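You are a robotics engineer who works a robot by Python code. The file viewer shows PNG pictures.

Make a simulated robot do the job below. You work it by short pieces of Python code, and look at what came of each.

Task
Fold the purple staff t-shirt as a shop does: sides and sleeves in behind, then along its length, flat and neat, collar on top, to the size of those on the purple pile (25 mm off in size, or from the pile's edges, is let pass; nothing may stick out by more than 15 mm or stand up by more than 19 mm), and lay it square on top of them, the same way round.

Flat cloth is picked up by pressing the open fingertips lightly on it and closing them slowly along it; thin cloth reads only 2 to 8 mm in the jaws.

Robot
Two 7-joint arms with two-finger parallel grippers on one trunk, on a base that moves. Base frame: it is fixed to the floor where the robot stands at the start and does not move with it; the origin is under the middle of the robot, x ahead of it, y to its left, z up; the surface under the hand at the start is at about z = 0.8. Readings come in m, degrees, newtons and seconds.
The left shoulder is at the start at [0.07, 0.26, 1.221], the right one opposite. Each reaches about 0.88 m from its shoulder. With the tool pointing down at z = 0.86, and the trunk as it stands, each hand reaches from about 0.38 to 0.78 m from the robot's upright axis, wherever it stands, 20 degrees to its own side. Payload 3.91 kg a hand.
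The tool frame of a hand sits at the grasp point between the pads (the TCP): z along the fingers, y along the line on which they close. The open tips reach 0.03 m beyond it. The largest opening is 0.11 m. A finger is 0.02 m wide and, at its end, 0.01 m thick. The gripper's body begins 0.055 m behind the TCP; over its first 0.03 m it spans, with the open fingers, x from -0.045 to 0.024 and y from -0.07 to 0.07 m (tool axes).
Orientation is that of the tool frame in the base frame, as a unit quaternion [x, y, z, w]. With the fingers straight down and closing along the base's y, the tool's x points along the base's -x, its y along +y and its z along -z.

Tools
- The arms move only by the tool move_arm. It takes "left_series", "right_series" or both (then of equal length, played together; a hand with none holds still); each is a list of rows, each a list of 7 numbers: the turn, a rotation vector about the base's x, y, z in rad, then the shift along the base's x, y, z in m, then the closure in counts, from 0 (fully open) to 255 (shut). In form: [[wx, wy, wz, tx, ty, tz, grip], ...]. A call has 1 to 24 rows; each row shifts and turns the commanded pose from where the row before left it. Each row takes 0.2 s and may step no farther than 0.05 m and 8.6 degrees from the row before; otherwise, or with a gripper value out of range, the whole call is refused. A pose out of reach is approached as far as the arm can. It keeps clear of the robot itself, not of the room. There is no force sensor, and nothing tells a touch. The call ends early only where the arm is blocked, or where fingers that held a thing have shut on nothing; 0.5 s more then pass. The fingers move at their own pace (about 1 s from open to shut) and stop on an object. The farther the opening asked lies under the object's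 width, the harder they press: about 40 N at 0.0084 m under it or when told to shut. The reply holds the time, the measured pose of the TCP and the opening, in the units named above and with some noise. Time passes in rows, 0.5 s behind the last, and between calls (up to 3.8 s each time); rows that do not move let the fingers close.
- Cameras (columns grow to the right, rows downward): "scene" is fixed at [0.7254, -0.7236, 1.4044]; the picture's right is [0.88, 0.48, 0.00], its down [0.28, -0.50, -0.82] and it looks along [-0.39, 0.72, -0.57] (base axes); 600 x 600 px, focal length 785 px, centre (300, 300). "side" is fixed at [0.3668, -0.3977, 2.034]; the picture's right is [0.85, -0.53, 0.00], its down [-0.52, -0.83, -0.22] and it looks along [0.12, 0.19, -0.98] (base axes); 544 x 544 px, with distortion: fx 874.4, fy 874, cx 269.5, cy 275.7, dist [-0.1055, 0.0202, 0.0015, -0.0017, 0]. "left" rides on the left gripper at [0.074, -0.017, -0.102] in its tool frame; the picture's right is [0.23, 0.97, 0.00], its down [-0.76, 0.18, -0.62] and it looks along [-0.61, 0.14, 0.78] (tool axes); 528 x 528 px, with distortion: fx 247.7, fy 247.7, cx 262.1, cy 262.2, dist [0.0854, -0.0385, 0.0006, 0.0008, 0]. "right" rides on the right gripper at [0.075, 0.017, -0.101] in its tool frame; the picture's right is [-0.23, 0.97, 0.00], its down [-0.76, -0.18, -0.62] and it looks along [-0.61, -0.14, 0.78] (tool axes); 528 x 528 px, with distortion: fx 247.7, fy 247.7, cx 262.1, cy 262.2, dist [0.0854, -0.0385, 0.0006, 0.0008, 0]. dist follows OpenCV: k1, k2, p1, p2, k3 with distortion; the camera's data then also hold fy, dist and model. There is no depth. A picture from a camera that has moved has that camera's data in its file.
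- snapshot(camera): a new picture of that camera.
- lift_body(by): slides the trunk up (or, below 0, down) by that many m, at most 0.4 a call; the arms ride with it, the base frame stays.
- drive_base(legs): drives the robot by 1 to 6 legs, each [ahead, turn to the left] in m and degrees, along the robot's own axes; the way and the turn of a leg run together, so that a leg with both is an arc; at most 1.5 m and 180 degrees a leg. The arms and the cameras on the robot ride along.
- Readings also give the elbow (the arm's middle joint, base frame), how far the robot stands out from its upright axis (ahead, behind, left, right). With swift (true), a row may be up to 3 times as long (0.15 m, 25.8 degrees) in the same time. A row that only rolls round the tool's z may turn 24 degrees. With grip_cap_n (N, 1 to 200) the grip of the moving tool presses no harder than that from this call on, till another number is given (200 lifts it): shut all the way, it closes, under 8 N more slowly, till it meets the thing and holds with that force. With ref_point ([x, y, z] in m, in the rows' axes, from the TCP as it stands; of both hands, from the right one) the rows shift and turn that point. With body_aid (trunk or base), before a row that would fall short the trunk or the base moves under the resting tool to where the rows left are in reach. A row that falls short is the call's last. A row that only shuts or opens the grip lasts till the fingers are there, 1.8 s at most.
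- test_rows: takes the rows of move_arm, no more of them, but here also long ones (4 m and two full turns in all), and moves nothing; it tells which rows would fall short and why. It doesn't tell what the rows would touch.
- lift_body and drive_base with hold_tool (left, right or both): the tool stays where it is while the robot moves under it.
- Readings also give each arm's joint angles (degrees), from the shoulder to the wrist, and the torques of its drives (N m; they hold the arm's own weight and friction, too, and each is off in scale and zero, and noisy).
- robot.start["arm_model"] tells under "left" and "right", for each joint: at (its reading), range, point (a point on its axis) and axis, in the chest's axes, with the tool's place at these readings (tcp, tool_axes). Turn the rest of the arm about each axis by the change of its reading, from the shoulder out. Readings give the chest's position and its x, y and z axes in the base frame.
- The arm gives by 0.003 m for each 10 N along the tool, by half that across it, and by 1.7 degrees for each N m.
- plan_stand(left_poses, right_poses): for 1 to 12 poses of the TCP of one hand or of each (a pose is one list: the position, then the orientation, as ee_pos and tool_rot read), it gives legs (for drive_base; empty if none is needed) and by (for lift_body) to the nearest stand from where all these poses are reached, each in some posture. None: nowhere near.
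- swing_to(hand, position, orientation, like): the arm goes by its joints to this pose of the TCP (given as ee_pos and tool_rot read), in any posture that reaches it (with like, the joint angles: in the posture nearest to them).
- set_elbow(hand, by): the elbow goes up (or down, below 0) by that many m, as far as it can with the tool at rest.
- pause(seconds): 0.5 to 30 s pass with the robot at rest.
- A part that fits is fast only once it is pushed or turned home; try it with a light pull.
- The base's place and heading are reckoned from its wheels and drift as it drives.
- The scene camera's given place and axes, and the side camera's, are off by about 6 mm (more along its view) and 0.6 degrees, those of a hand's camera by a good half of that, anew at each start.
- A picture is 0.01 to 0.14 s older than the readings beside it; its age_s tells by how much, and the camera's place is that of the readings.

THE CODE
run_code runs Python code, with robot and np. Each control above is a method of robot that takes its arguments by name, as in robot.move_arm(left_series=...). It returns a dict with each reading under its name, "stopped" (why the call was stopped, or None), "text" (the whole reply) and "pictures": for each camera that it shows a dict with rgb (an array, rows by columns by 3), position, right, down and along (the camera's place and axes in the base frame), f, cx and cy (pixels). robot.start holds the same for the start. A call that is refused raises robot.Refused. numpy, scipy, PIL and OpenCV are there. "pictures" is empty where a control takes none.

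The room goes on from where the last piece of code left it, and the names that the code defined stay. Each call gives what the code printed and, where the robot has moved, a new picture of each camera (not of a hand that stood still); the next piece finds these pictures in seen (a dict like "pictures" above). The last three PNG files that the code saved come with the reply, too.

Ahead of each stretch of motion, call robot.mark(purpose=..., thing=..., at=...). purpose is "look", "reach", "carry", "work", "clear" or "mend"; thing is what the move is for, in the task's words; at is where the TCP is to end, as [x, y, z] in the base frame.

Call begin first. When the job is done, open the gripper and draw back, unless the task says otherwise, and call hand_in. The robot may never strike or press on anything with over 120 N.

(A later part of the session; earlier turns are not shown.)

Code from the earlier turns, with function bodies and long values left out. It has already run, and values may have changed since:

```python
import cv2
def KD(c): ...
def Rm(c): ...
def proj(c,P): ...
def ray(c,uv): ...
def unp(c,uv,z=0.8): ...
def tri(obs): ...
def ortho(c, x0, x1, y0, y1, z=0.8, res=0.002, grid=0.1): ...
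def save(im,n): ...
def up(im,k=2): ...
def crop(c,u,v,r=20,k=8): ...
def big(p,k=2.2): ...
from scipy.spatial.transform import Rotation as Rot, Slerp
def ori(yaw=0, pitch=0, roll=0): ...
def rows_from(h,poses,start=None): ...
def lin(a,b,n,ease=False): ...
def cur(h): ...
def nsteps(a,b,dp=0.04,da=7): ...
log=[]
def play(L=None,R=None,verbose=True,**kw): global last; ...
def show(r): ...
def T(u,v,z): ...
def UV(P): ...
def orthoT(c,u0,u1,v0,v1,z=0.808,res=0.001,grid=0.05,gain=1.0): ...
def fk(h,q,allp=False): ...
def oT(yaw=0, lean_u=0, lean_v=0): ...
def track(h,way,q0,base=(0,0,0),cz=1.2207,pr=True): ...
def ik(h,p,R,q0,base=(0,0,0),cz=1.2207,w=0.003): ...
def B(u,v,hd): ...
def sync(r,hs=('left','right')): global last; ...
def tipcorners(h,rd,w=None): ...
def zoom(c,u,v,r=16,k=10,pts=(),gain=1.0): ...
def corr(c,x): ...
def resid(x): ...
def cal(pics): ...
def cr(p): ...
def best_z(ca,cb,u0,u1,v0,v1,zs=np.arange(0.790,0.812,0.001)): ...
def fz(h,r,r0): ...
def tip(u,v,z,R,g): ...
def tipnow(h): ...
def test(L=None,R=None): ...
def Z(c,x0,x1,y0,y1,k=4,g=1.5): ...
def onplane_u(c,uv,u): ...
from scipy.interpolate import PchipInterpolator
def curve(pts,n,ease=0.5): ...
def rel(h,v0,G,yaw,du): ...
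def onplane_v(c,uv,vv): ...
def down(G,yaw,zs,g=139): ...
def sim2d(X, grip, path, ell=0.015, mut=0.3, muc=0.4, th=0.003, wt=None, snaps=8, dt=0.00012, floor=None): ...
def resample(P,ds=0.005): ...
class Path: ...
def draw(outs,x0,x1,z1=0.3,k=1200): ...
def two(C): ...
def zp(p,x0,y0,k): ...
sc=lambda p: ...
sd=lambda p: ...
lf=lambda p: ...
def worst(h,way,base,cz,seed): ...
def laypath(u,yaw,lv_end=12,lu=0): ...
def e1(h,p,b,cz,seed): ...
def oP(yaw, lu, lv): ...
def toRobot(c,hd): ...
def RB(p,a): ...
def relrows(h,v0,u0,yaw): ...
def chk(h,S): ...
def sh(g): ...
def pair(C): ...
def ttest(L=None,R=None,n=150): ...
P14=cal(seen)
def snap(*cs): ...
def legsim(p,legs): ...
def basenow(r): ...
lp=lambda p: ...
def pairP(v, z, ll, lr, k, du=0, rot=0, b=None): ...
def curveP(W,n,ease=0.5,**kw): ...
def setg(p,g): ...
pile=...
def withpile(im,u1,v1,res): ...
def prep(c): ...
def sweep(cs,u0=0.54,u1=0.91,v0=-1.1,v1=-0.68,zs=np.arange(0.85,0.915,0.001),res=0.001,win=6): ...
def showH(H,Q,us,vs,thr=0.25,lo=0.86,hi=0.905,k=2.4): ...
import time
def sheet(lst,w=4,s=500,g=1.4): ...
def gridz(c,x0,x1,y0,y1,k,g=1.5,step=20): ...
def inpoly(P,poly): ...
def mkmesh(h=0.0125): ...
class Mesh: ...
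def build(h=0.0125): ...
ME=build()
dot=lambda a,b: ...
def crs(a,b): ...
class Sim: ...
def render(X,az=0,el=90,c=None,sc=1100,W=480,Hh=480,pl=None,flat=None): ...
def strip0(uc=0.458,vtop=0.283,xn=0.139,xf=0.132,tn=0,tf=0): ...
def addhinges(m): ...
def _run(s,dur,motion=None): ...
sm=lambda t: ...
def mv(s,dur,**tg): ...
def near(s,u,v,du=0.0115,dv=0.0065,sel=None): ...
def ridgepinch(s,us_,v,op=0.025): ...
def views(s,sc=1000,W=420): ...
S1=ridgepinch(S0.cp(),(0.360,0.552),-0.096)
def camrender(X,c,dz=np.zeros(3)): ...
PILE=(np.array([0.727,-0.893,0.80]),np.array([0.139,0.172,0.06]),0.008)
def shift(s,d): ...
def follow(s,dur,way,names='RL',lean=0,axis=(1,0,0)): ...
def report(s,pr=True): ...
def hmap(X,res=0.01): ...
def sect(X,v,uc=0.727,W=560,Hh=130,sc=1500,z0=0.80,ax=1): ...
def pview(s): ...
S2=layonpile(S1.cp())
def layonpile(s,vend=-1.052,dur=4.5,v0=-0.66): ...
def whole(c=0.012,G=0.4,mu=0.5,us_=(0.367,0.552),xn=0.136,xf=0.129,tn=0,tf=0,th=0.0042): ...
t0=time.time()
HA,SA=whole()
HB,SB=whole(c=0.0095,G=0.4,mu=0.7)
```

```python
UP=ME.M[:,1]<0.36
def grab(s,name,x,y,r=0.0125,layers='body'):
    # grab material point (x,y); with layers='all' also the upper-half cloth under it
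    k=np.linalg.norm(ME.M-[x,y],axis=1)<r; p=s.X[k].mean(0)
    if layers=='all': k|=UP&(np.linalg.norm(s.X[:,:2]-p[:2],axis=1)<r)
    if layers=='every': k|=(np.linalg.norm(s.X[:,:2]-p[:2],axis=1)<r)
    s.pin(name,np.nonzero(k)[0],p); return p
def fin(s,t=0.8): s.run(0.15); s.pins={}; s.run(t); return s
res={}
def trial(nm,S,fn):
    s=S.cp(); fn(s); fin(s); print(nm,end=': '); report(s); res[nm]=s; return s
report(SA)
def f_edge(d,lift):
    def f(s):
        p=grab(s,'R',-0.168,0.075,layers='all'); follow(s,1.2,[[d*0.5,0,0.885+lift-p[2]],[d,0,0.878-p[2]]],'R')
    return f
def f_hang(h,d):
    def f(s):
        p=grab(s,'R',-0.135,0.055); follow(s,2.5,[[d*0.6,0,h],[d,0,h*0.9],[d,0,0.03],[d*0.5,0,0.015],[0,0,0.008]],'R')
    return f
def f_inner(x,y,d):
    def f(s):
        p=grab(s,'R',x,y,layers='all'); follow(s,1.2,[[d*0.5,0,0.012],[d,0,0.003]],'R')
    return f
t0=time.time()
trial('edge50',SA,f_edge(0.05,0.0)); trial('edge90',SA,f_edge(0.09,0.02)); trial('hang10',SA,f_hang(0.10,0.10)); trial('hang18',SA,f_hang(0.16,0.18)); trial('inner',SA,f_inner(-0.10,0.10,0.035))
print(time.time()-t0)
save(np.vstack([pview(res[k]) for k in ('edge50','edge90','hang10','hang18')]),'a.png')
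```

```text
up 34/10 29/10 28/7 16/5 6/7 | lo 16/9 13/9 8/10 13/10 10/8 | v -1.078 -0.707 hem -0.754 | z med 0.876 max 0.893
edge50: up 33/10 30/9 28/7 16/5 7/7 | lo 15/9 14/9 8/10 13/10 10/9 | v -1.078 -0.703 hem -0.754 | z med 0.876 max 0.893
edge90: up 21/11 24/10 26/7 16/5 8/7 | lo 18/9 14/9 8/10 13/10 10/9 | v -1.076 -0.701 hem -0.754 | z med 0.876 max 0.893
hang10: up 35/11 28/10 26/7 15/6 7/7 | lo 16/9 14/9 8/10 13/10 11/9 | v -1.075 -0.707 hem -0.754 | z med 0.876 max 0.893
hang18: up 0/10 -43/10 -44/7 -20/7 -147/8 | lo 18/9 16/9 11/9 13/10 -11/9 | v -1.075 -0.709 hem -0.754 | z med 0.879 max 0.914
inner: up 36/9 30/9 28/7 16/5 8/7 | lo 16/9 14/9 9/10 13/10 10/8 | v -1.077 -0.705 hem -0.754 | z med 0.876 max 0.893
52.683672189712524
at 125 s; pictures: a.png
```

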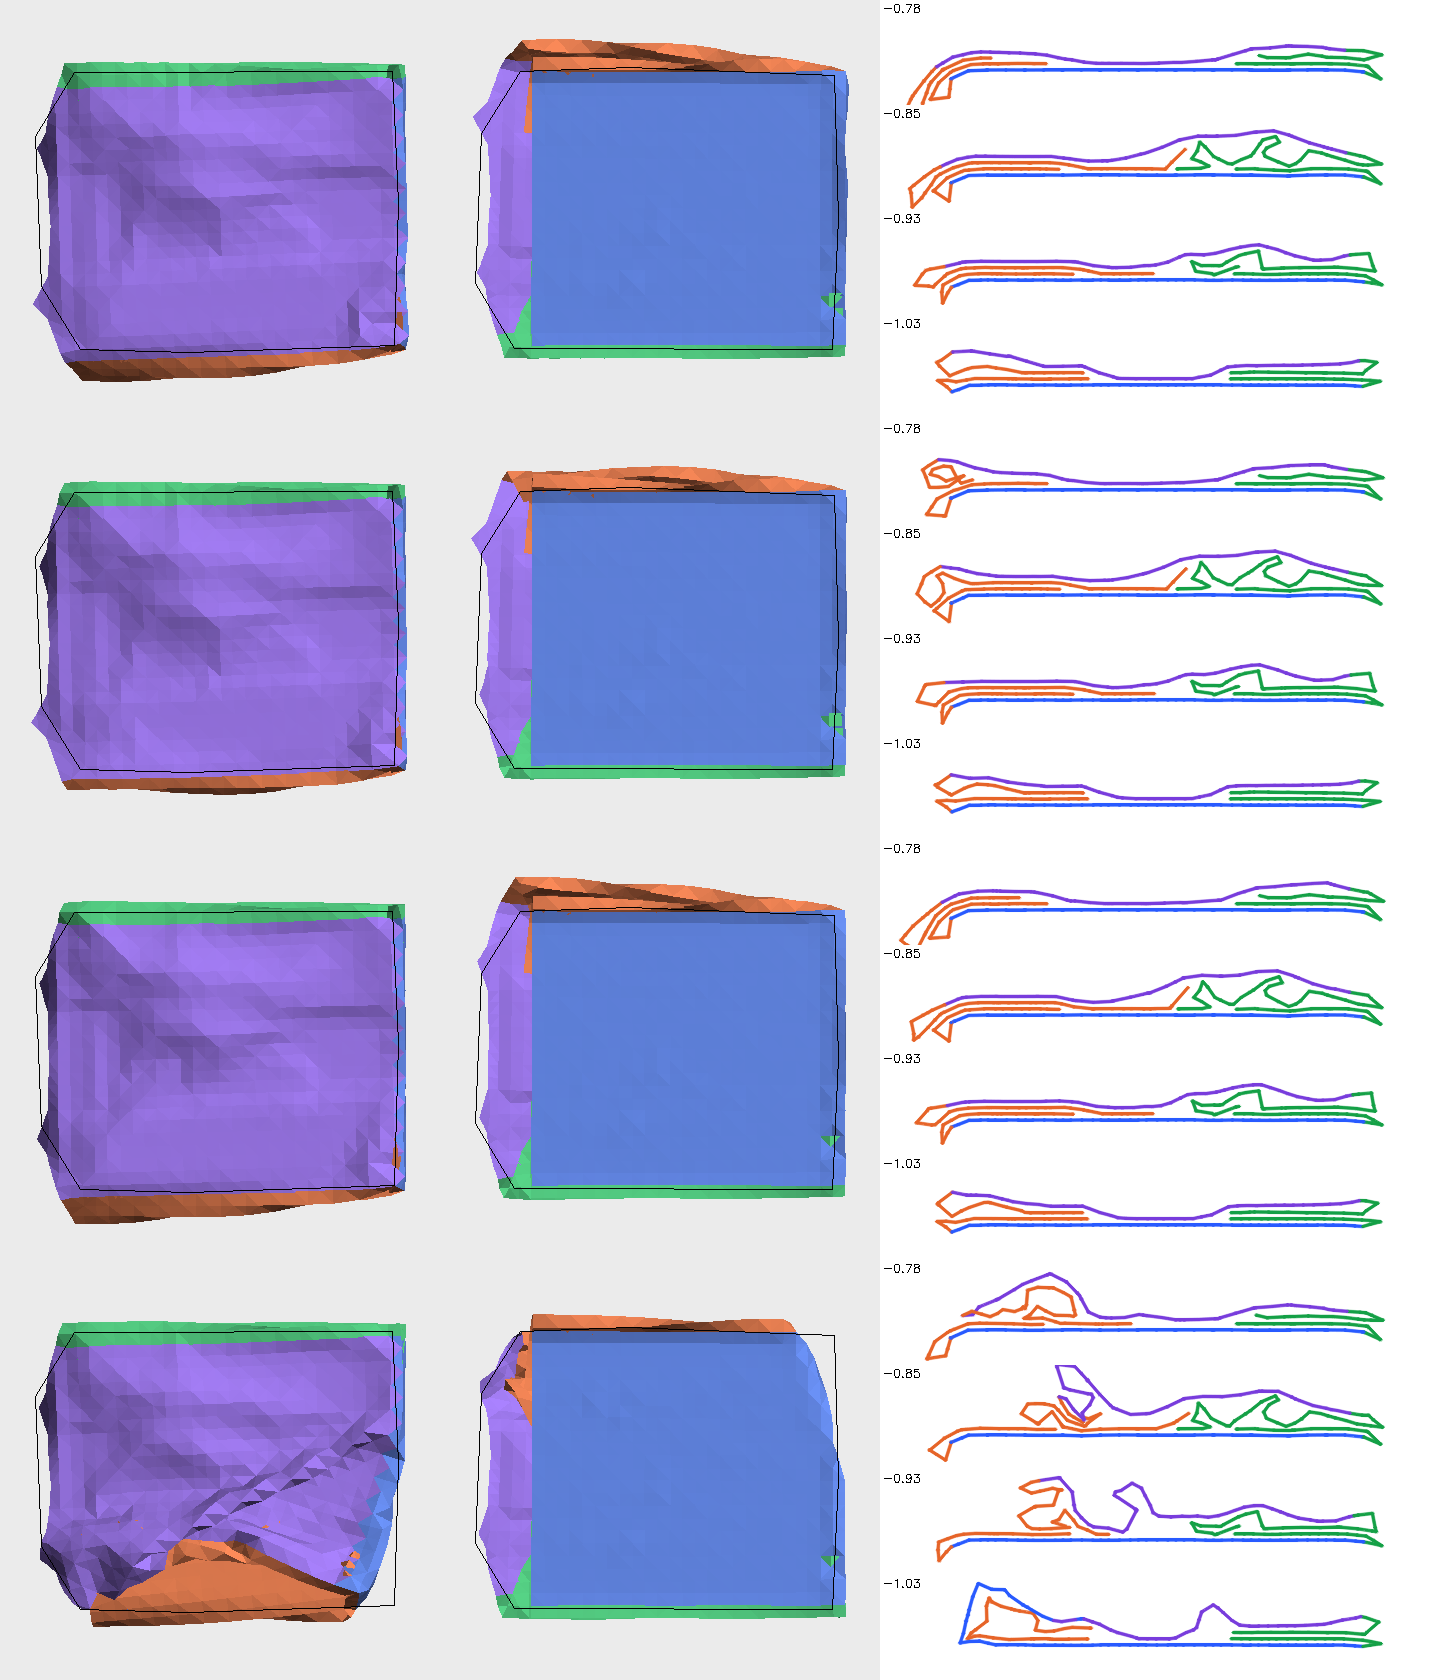

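```python
t0=time.time()
out={}
for d in (0.068,0.048):
    out[d]=whole(us_=(0.46-d,0.46+d))
print(time.time()-t0)
save(np.vstack([pview(out[d][1]) for d in out]),'a.png')
save(np.vstack([views(out[d][0],sc=850,W=360) for d in out]),'b.png')
```

```text
[0.317 0.604] up 15/4 13/4 12/6 9/6 3/5 | lo 14/-6 13/-5 10/-6 6/1 3/6 | v -1.075 -0.708 hem -0.759 | z med 0.879 max 0.896
[0.317 0.604] up 1/-19 0/-11 -4/-5 -18/2 -35/3 | lo -39/-68 -34/-50 -36/-37 -41/-10 -65/-1 | v -1.077 -0.696 hem -0.749 | z med 0.884 max 0.910
63.20492172241211
at 125 s; pictures: a.png, b.png
```

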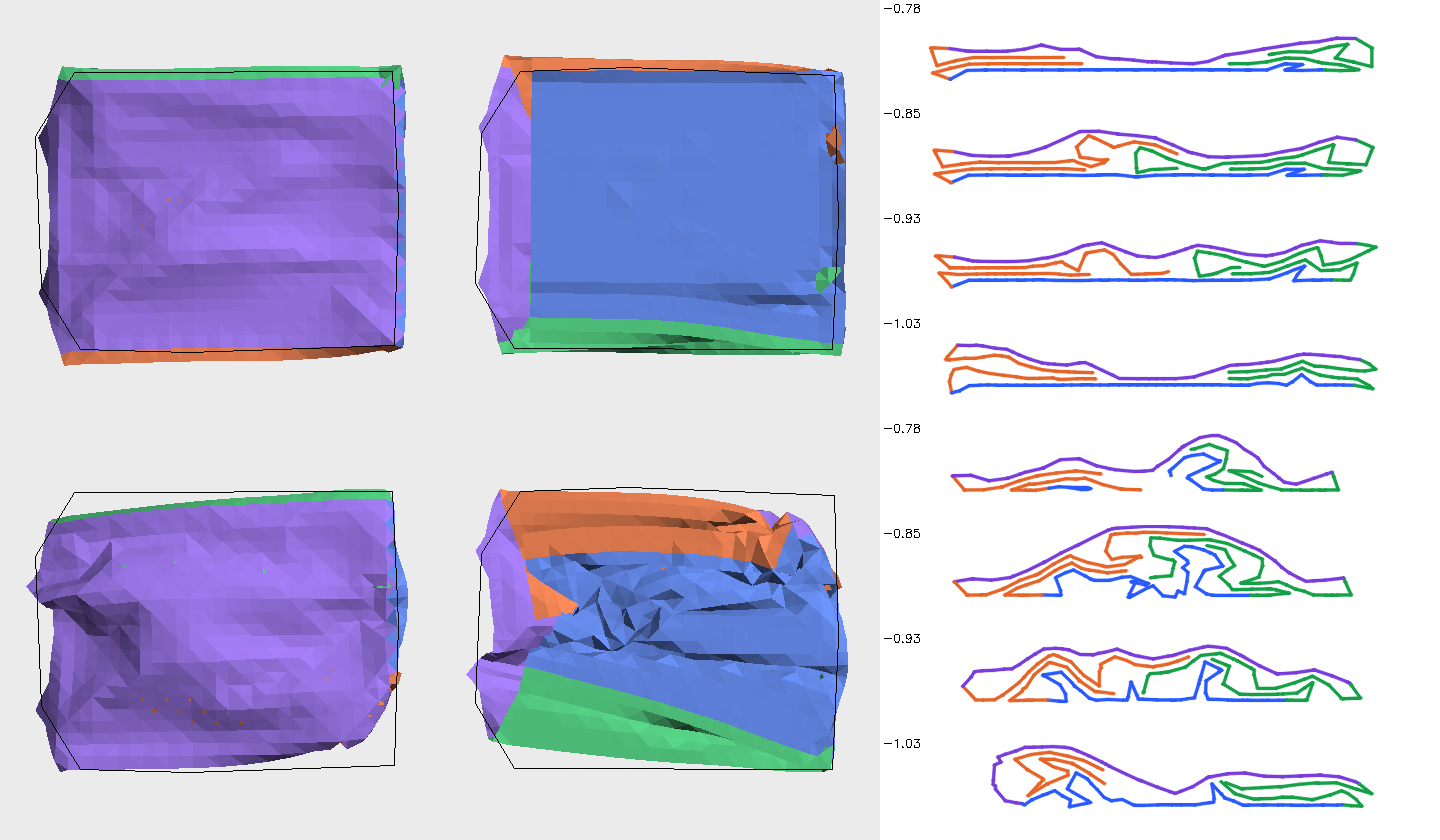

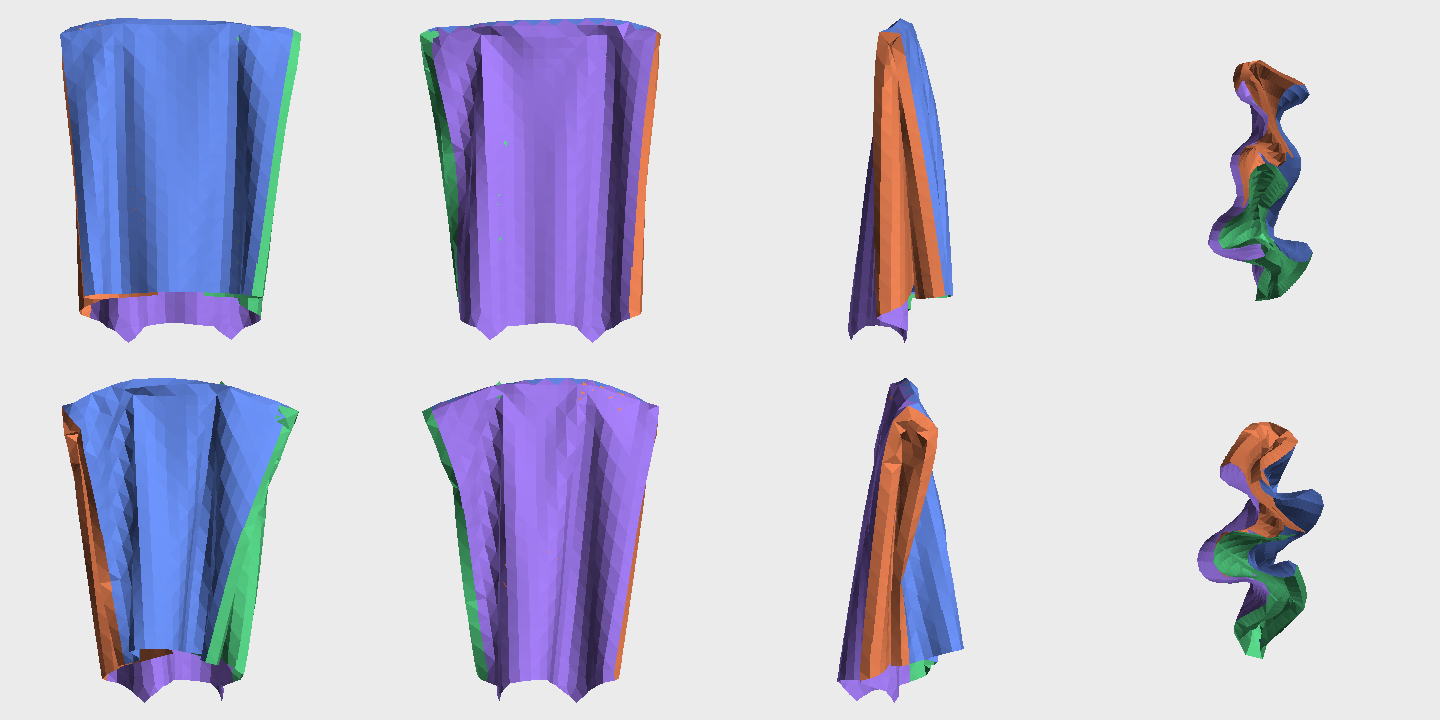

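```python
def f_flap(x,y,d,dv=0):
    def f(s):
        p=grab(s,'R',x,y); follow(s,1.2,[[d*0.5,dv*0.5,0.003],[d,dv,0.003]],'R')
    return f
def f_edge2(y,d,h,rot=0,x=-0.168,zend=0.88):
    def f(s):
        p=grab(s,'R',x,y,layers='all'); follow(s,1.3,[[d*0.4,0,0.875+h-p[2]],[d,0,zend-p[2]]],'R',lean=rot,axis=(0,1,0))
    return f
t0=time.time()
trial('flap50',SA,f_flap(-0.25,0.10,0.05)); trial('flap80',SA,f_flap(-0.25,0.10,0.08)); trial('flap50b',SA,f_flap(-0.32,0.15,0.05))
trial('e_y12',SA,f_edge2(0.12,0.09,0.01)); trial('e_y12b',SA,f_edge2(0.12,0.12,0.01)); trial('e_y12r',SA,f_edge2(0.12,0.08,0.02,rot=-120))
print(time.time()-t0)
save(np.vstack([pview(res[k]) for k in ('flap80','flap50b','e_y12b','e_y12r')]),'a.png')
```

```text
flap50: up 34/11 29/10 24/7 15/6 6/7 | lo 17/9 14/9 9/10 13/10 10/9 | v -1.075 -0.709 hem -0.754 | z med 0.876 max 0.894
flap80: up 6/12 9/10 10/10 7/10 0/9 | lo 19/8 15/9 9/9 13/10 11/9 | v -1.075 -0.696 hem -0.754 | z med 0.878 max 0.896
flap50b: up 16/13 9/10 10/8 7/9 -1/8 | lo 20/8 15/9 9/9 13/10 11/9 | v -1.075 -0.704 hem -0.754 | z med 0.876 max 0.896
e_y12: up -38/11 -25/10 -3/7 4/6 2/7 | lo 20/9 15/9 10/10 13/10 10/9 | v -1.077 -0.708 hem -0.754 | z med 0.877 max 0.911
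e_y12b: up -58/11 -41/10 -17/7 3/6 -1/8 | lo 18/9 15/9 10/10 13/10 11/9 | v -1.077 -0.709 hem -0.754 | z med 0.878 max 0.907
e_y12r: up 6/10 11/10 17/7 16/5 7/7 | lo 20/9 15/9 9/10 13/10 10/9 | v -1.076 -0.709 hem -0.754 | z med 0.877 max 0.894
50.751861810684204
at 125 s; pictures: a.png
```

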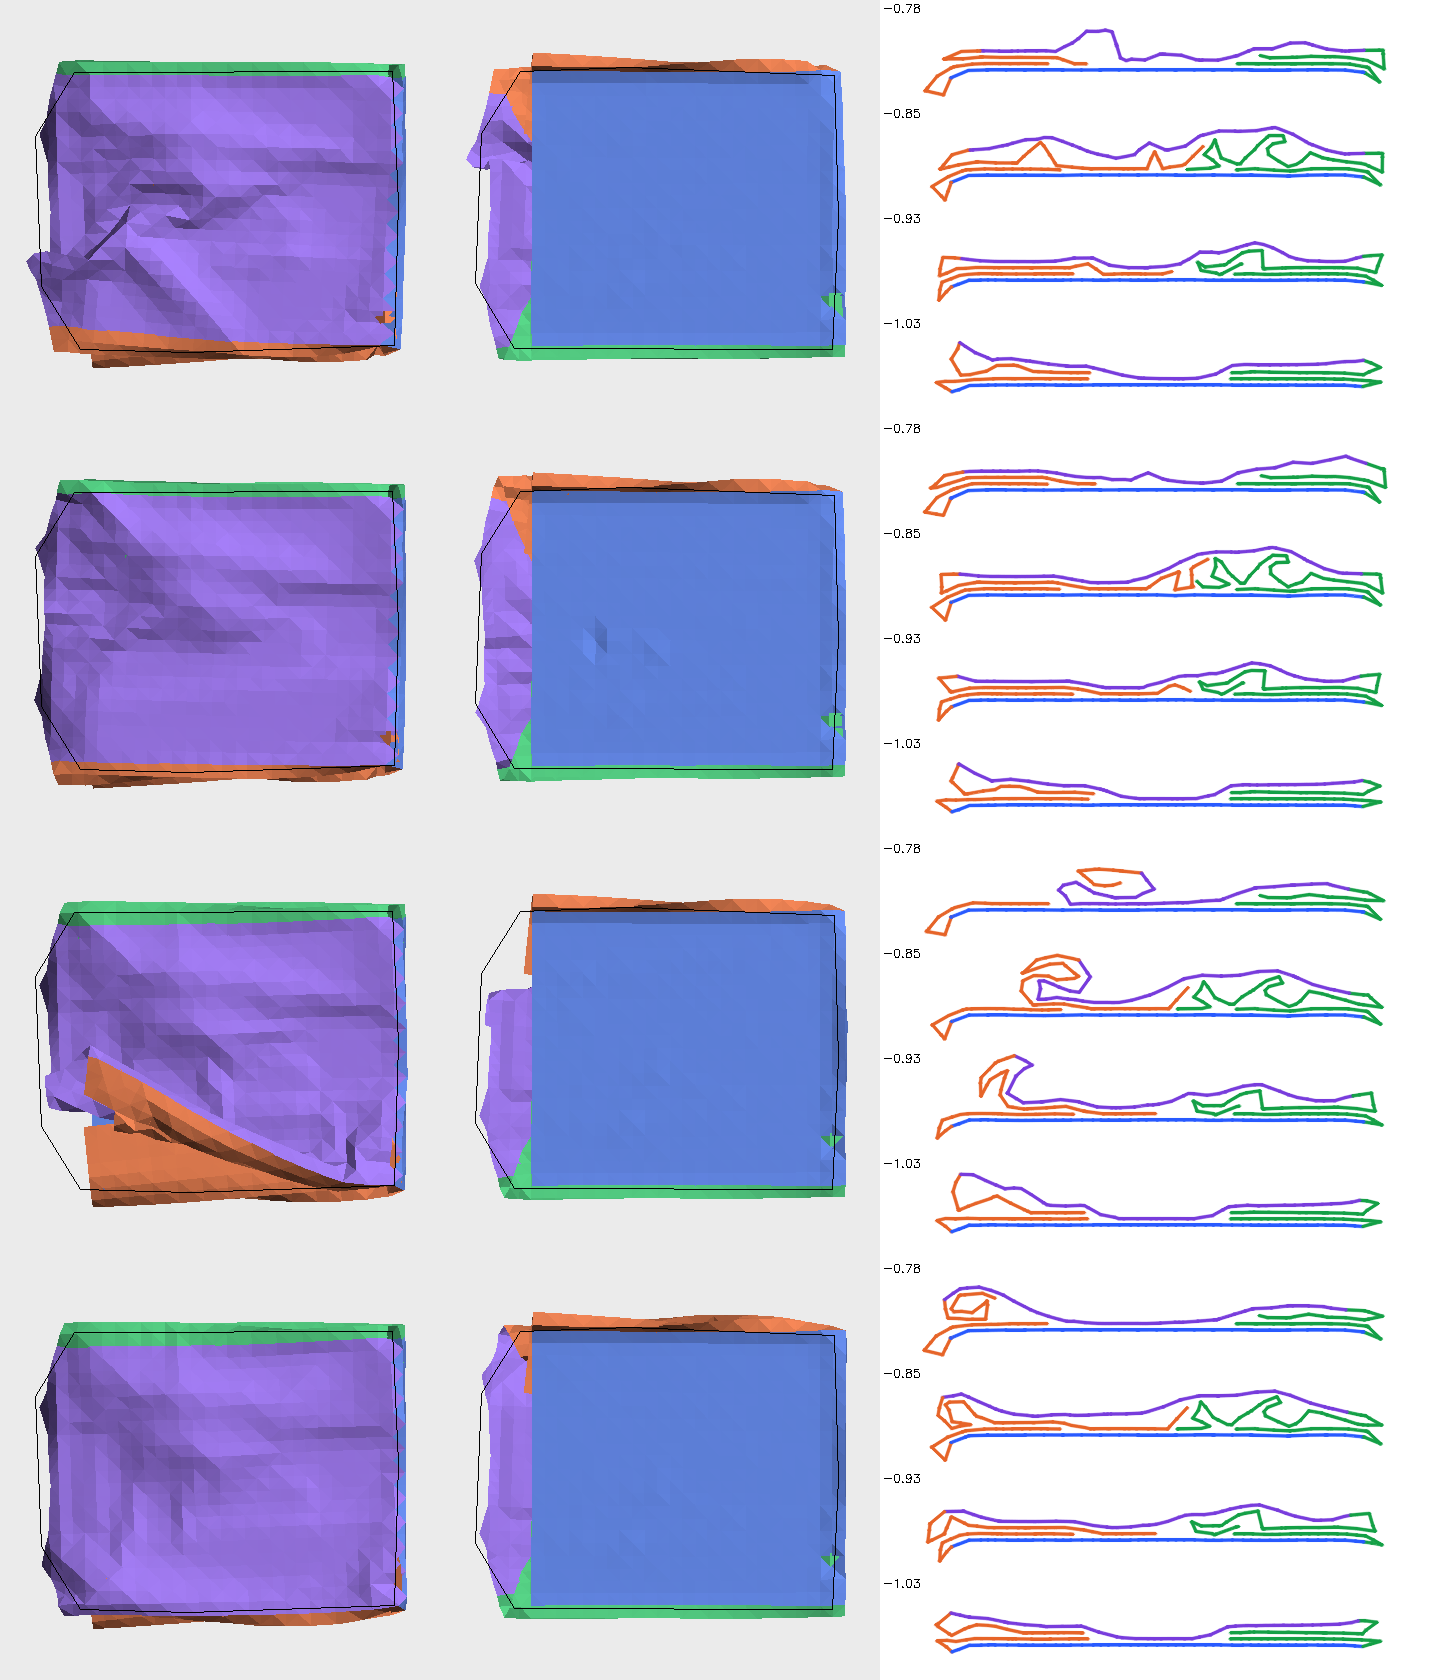

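```python
def packet0(yr=0.368,facedown=False,uc=0.727,**kw):
    s=Sim(strip0(uc=uc,vtop=0.0,**kw)); s.drag=8; s.run(0.5); X=s.X.copy(); y=-X[:,1]
    zb=0.797; r0=0.004   # fold axis under the strip
    h=X[:,2]-zb+r0; Lb=0.036; ph=np.clip((y-(yr-Lb/2))/Lb,0,1)*np.pi
    yy=np.where(y<yr-Lb/2,y,yr-Lb/2+h*np.sin(ph)-np.maximum(y-(yr+Lb/2),0)); zz=h*np.cos(ph)
    if facedown: X=np.c_[X[:,0],yy,-zz]
    else: X=np.c_[X[:,0],-yy,zz]
    X[:,2]+=0.803-X[:,2].min(); s=Sim(X); s.drag=8; s.run(0.7); s.drag=1.5; return s
t0=time.time()
PD=packet0(facedown=True,xn=0.133,xf=0.126); print(PD.X.min(0),PD.X.max(0),np.median(hmap(PD.X)))
def flipA(s,d=0.115,y=0.055):
    s=s.cp(); grab(s,'R',-d,y,layers='every'); grab(s,'L',d,y,layers='every')
    follow(s,2.2,[[0,0.05,0.15],[0,0.2,0.33],[0,0.3,0.42]],lean=-80); s.drag=4; s.run(0.6); s.drag=1.5; h_=s.cp()
    p=(s.pins['R'][2][0]+s.pins['L'][2][0])/2; shift(s,[0.727-p[0],-1.07-p[1],0]); s.pile=PILE
    p=(s.pins['R'][2][0]+s.pins['L'][2][0])/2
    W=np.array([[0.727,-1.06,1.16],[0.727,-0.98,1.08],[0.727,-0.86,0.98],[0.727,-0.76,0.875]])-p
    follow(s,3.0,W,lean=-90); fin(s); report(s); return h_,s
hA,sA=flipA(PD); print(time.time()-t0)
save(np.vstack([pview(sA),views(hA,sc=850,W=360)]),'a.png')
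```

```text
[0.58649782 0.00125563 0.80095745] [0.87242304 0.36665796 0.83075957] 0.8151530202947153
up 8/7 19/19 21/20 9/21 -3/13 | lo 4/8 8/16 5/19 1/19 2/12 | v -1.072 -0.715 hem -0.735 | z med 0.880 max 0.901
27.12648892402649
at 125 s; pictures: a.png
```

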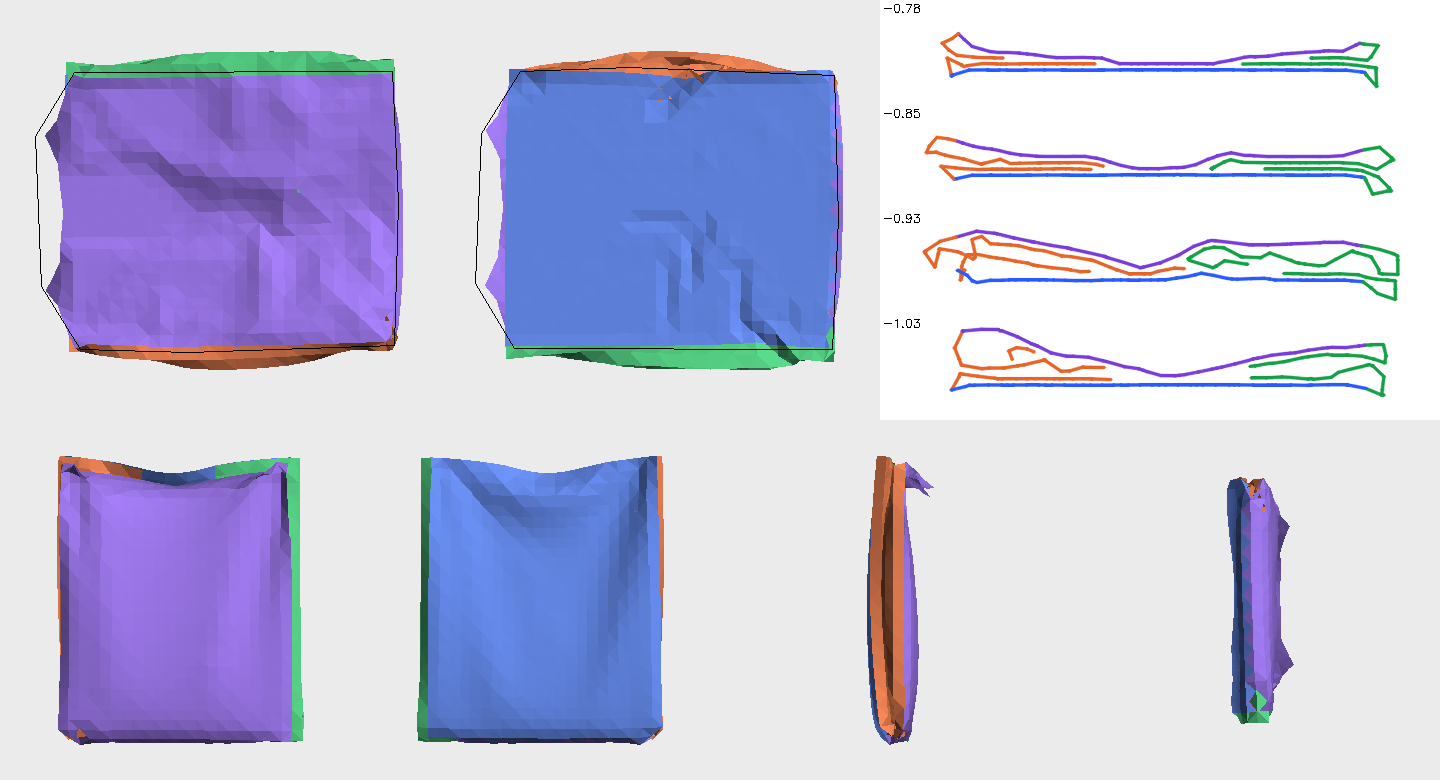

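```python
def arcway(p,hinge_v,angs,zh=0.875):
    r=np.hypot(p[1]-hinge_v,p[2]-zh); return [np.array([0,hinge_v+r*np.cos(np.radians(a))-p[1],zh+r*np.sin(np.radians(a))-p[2]]) for a in angs]
def f_sh(ang,x=0.122,dur=1.5):
    def f(s):
        p=grab(s,'R',-x,0.036); grab(s,'L',x,0.036)
        w=arcway(p,-1.06,np.linspace(0,ang,5)[1:]); follow(s,1.5,w,lean=ang*0.6); s.run(0.4); res['mid']=s.cp()
        w2=[a-w[-1] for a in w[-2::-1]]+[-w[-1]+[0,0,0.004]]; follow(s,dur,w2,lean=-ang*0.6)
    return f
def f_inside(dn=0.05,df=0.03,h=0.11,back=0.05,pn=(-0.28,0.118),pf=(0.27,0.112)):
    def f(s):
        p=grab(s,'C',0,0.035); mv(s,1.0,C=[0,-back,h]); s.run(0.2); res['mid']=s.cp()
        for (x,y),d in ((pn,dn),(pf,-df)):
            if d:
                q=grab(s,'R',x,y); mv(s,0.7,R=[d,0,min(0,0.872-q[2])]); s.pins.pop('R'); s.run(0.2)
        res['mid2']=s.cp(); mv(s,1.0,C=[0,back,-h+0.003])
    return f
t0=time.time()
trial('sh45',SA,f_sh(45)); trial('sh80',SA,f_sh(80)); m1=res['mid']
trial('in0',SA,f_inside(0,0)); trial('in1',SA,f_inside())
print(time.time()-t0)
save(np.vstack([pview(res[k]) for k in ('sh45','sh80','in0','in1')]),'a.png')
save(np.hstack([render(x.X,-90,30,(0.727,-0.85,0.92),1200,480,420) for x in (m1,res['mid'],res['mid2'])]),'b.png')
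```

```text
sh45: up 31/1 29/7 22/5 12/6 - | lo 16/7 14/8 9/9 13/10 11/8 | v -1.062 -0.705 hem -0.753 | z med 0.877 max 0.902
sh80: up 28/-8 48/15 19/13 14/5 - | lo 16/7 15/8 12/9 13/10 13/9 | v -1.058 -0.697 hem -0.754 | z med 0.878 max 0.894
in0: up 36/6 31/9 28/7 16/5 7/7 | lo 16/9 14/9 8/10 13/10 10/9 | v -1.078 -0.704 hem -0.754 | z med 0.876 max 0.895
in1: up 29/2 23/8 20/7 12/6 5/8 | lo 19/7 14/9 9/10 13/10 11/9 | v -1.076 -0.709 hem -0.753 | z med 0.876 max 0.900
62.28568911552429
at 125 s; pictures: a.png, b.png
```

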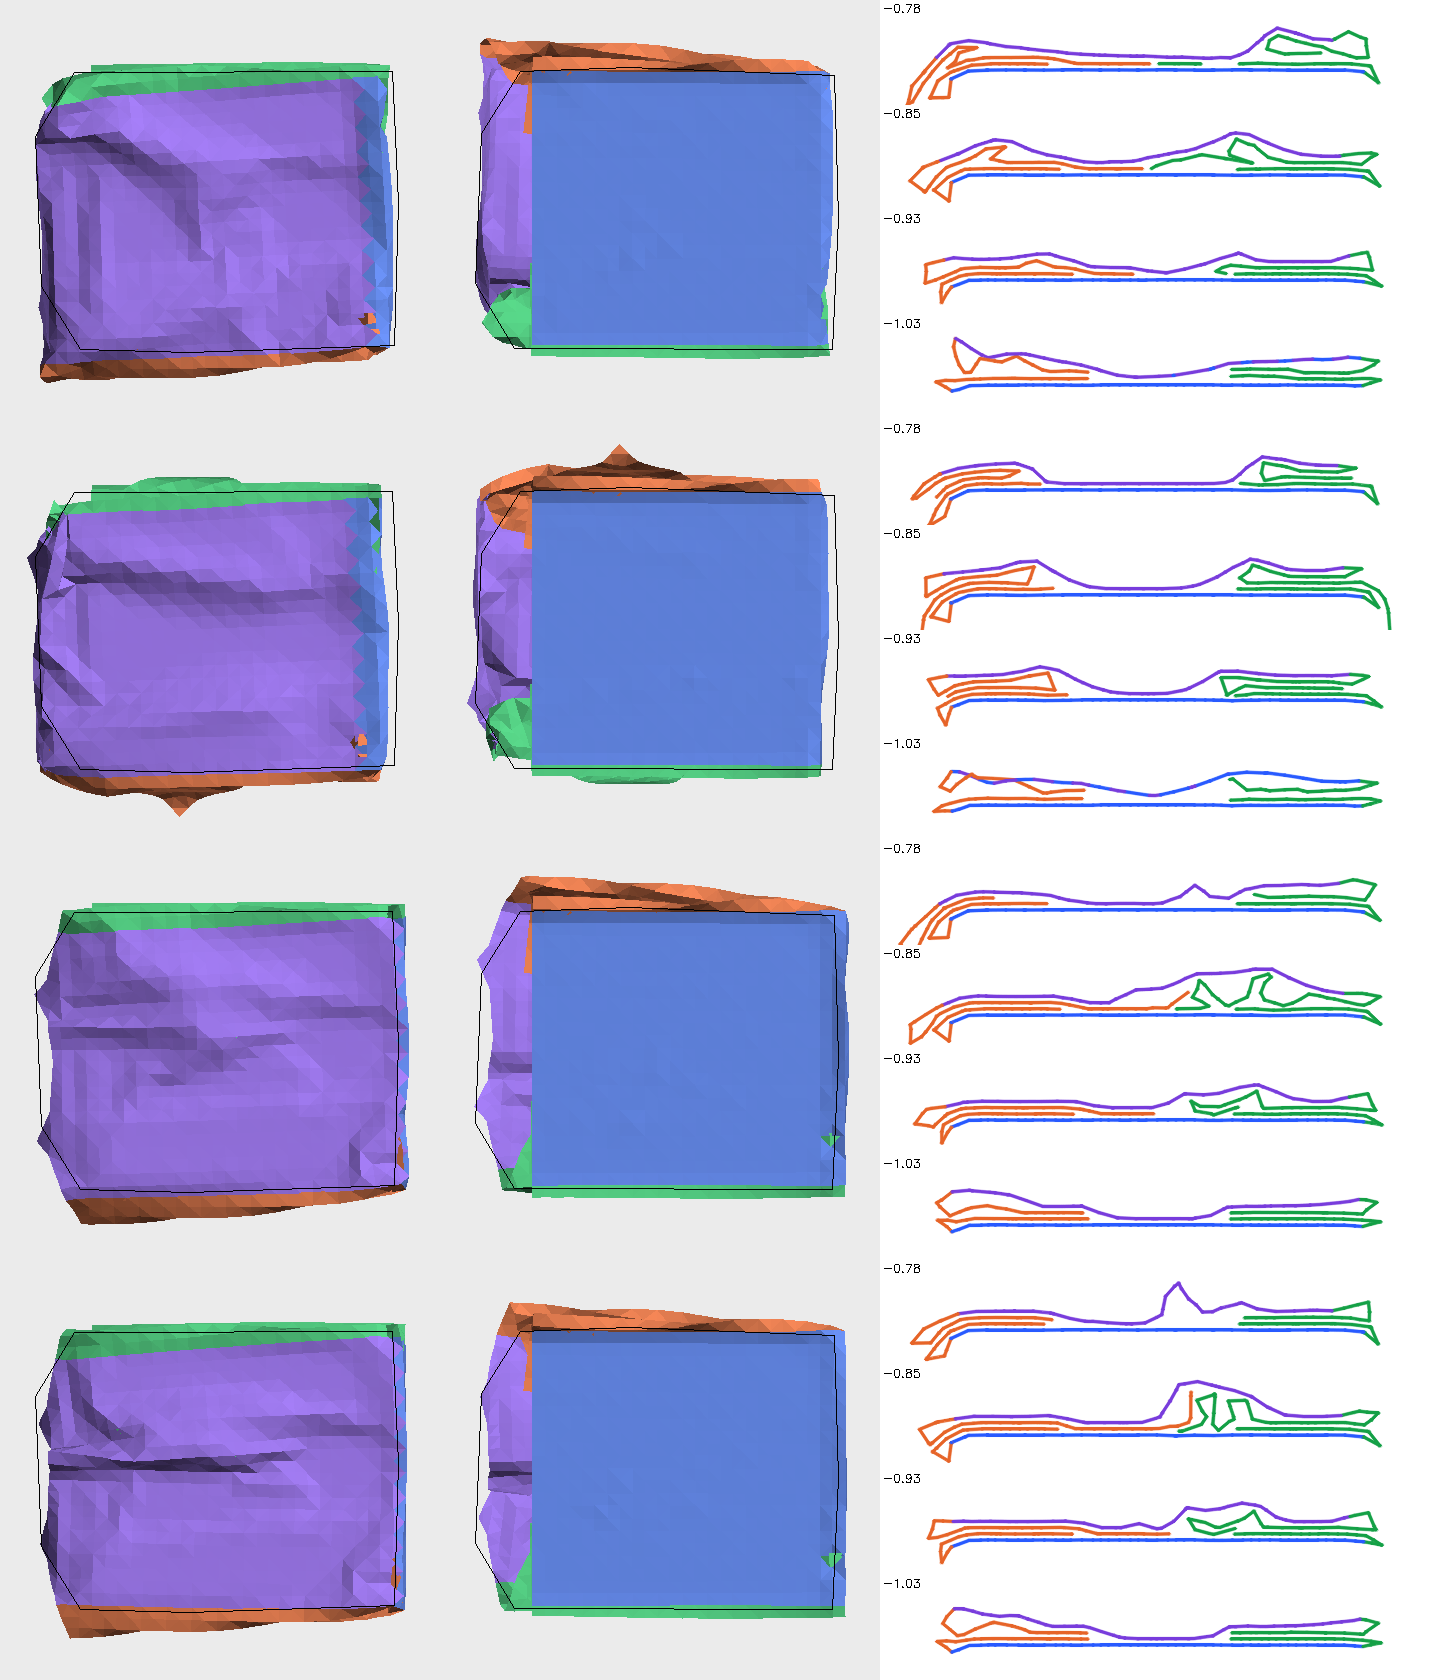

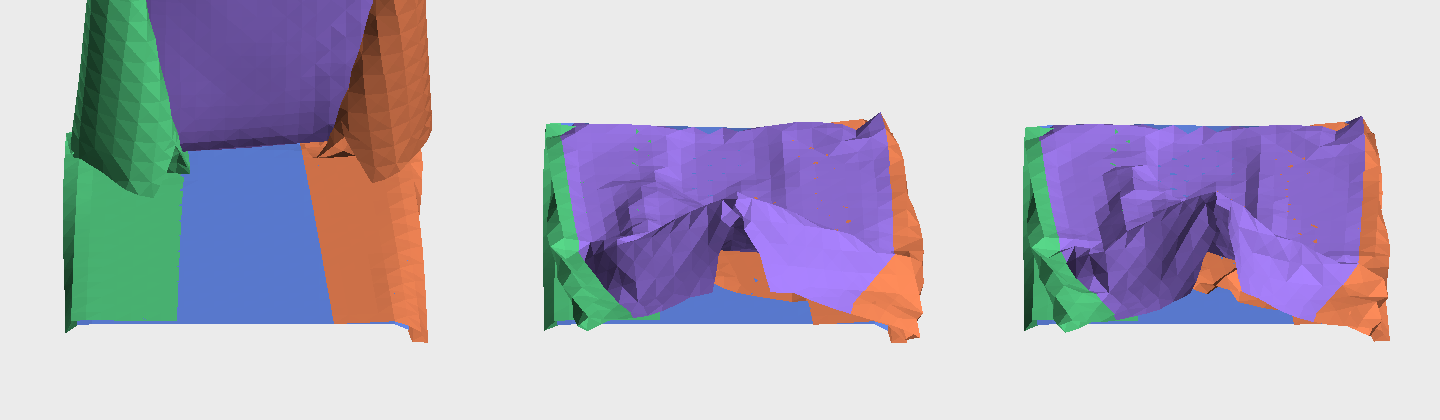

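```python
def endgrab(s,d,depth=0.035,uc=0.727):
    v0=s.X[:,1].min()
    for n,u in zip('RL',(uc-d,uc+d)):
        k=(abs(s.X[:,0]-u)<0.0115)&(s.X[:,1]<v0+depth+0.006)&(s.X[:,1]>v0+depth-0.02); s.pin(n,np.nonzero(k)[0],[u,v0+depth,0.868])
def rehang(S,d,depth=0.035):
    s=S.cp(); endgrab(s,d,depth); follow(s,2.2,[[0,0.03,0.12],[0,0.15,0.27],[0,0.33,0.38]],lean=-90); s.pile=None; s.drag=4; s.run(0.8); s.drag=1.5; h_=s.cp()
    p=(s.pins['R'][2][0]+s.pins['L'][2][0])/2; shift(s,[0.727-p[0],-0.66-p[1],1.205-p[2]]); s.pile=PILE
    W=np.array([[0,-0.659,1.155],[0,-0.676,1.127],[0,-0.735,1.095],[0,-0.765,1.073],[0,-0.845,1.017],[0,-0.96,0.93],[0,-1.015,0.883],[0,-1.04,0.869]])-[0,-0.66,1.205]
    follow(s,3.5,W,lean=80); fin(s,0.6); print(d,end=' '); report(s); return h_,s
t0=time.time(); out={}
for d in (0.08,0.065,0.055): out[d]=rehang(SA,d)
print(time.time()-t0)
save(np.vstack([pview(out[d][1]) for d in out]),'a.png')
```

```text
0.08 up 18/6 20/8 19/8 14/4 6/6 | lo -6/13 -2/12 -1/11 4/10 5/8 | v -1.071 -0.709 hem -0.750 | z med 0.878 max 0.894
0.065 up 9/0 2/-4 -2/-5 4/4 0/-6 | lo -46/-30 -34/-27 -29/-22 -1/-5 3/7 | v -1.070 -0.695 hem -0.748 | z med 0.882 max 0.902
0.055 up 19/-15 17/-8 14/-3 12/1 3/-8 | lo -32/-56 -21/-42 -17/-29 2/-8 7/1 | v -1.070 -0.706 hem -0.746 | z med 0.883 max 0.900
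75.76072025299072
at 125 s; pictures: a.png
```

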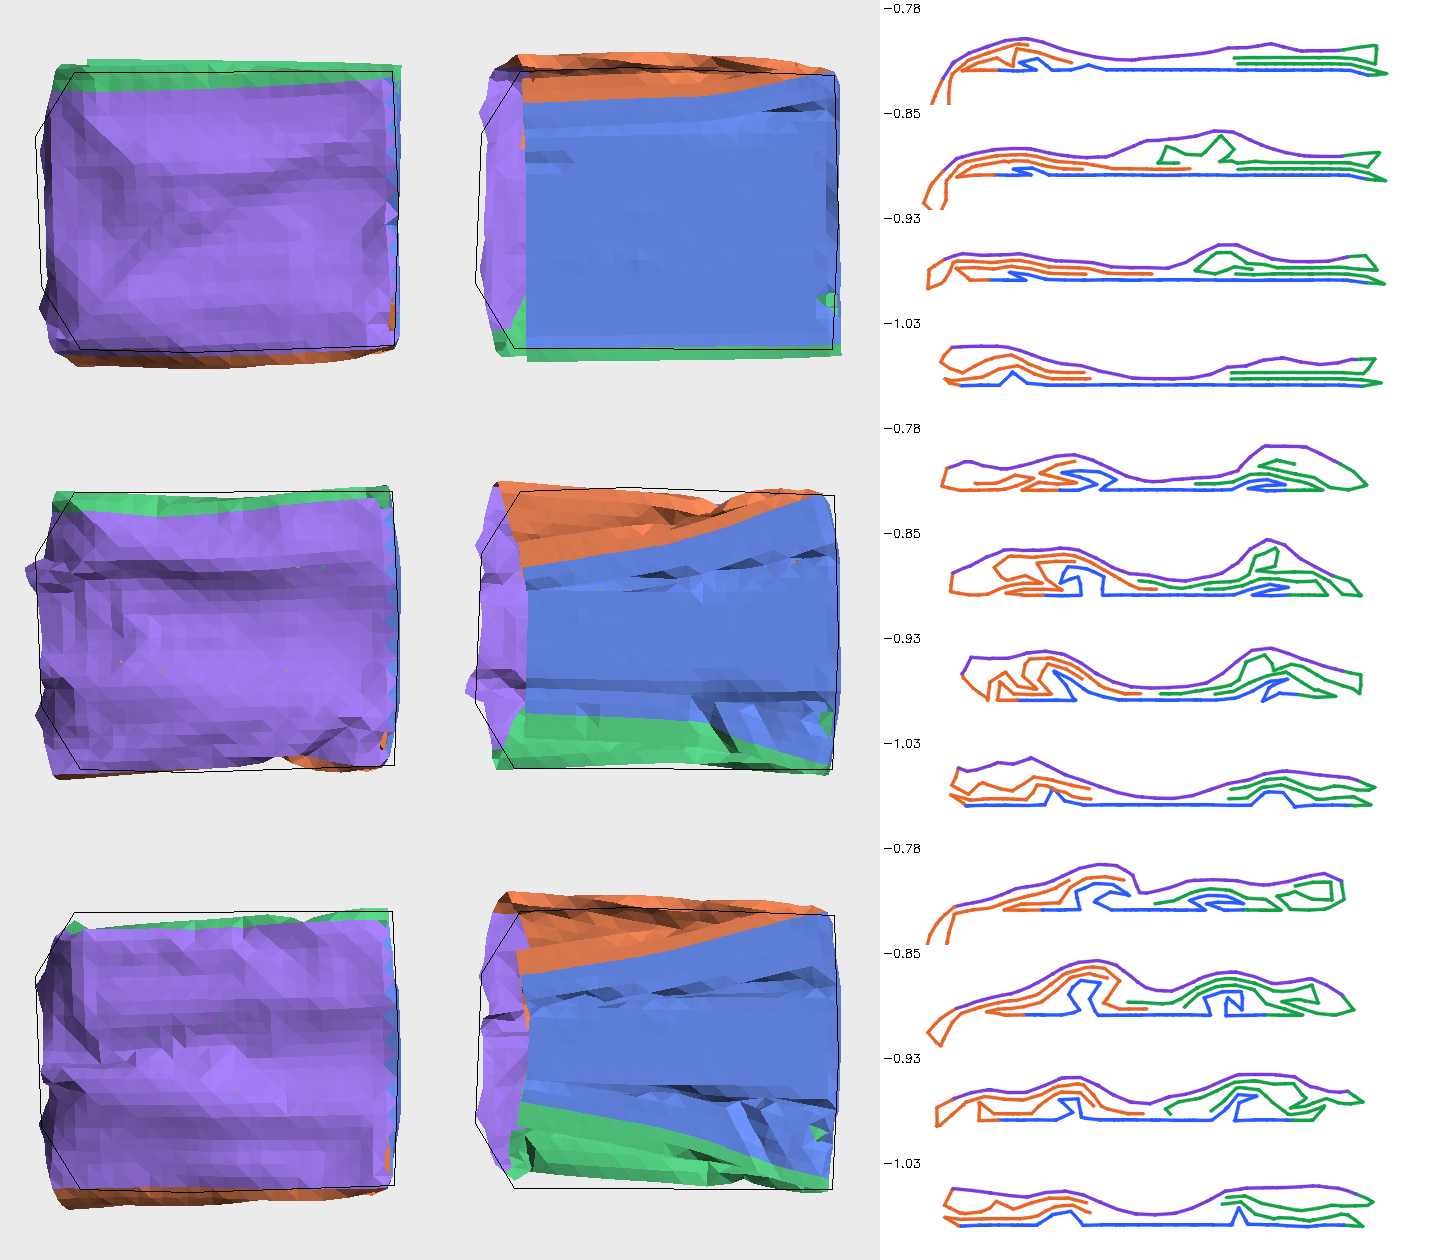

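```python
def fullhang(S,x=0.125,y=0.036,layers='body'):
    s=S.cp(); p=grab(s,'R',-x,y,layers=layers); grab(s,'L',x,y,layers=layers)
    follow(s,3.0,[[0,-0.02,0.12],[0,-0.10,0.30],[0,-0.10,0.5],[0,0.05,0.70],[0,0.2,0.72]],lean=45); s.pile=None; s.drag=4; s.run(1.0); s.drag=1.5; return s
def layflat(h_,vtop=0.25,uc=0.6,drag=0.1):
    s=h_.cp(); p=(s.pins['R'][2][0]+s.pins['L'][2][0])/2; shift(s,[uc-p[0],vtop-0.68-drag-p[1],0]); p=(s.pins['R'][2][0]+s.pins['L'][2][0])/2
    W=np.array([[uc,vtop-0.66-drag,1.45],[uc,vtop-0.5-drag,1.28],[uc,vtop-0.25-drag*0.6,1.04],[uc,vtop-0.06,0.85],[uc,vtop,0.812]])-p
    follow(s,3.5,W,lean=-45); fin(s,0.6); return s
def tview(s,W=720,Hh=620,sc=800): return np.hstack([render(s.X,0,90,None,sc,W,Hh),render(s.X,0,-90,None,sc,W,Hh)])
t0=time.time(); FH=fullhang(SA); FL=layflat(FH); print(time.time()-t0)
save(np.vstack([views(FH,sc=480,W=360),tview(FL)]),'a.png')
```

```text
21.238752126693726
at 125 s; pictures: a.png
```

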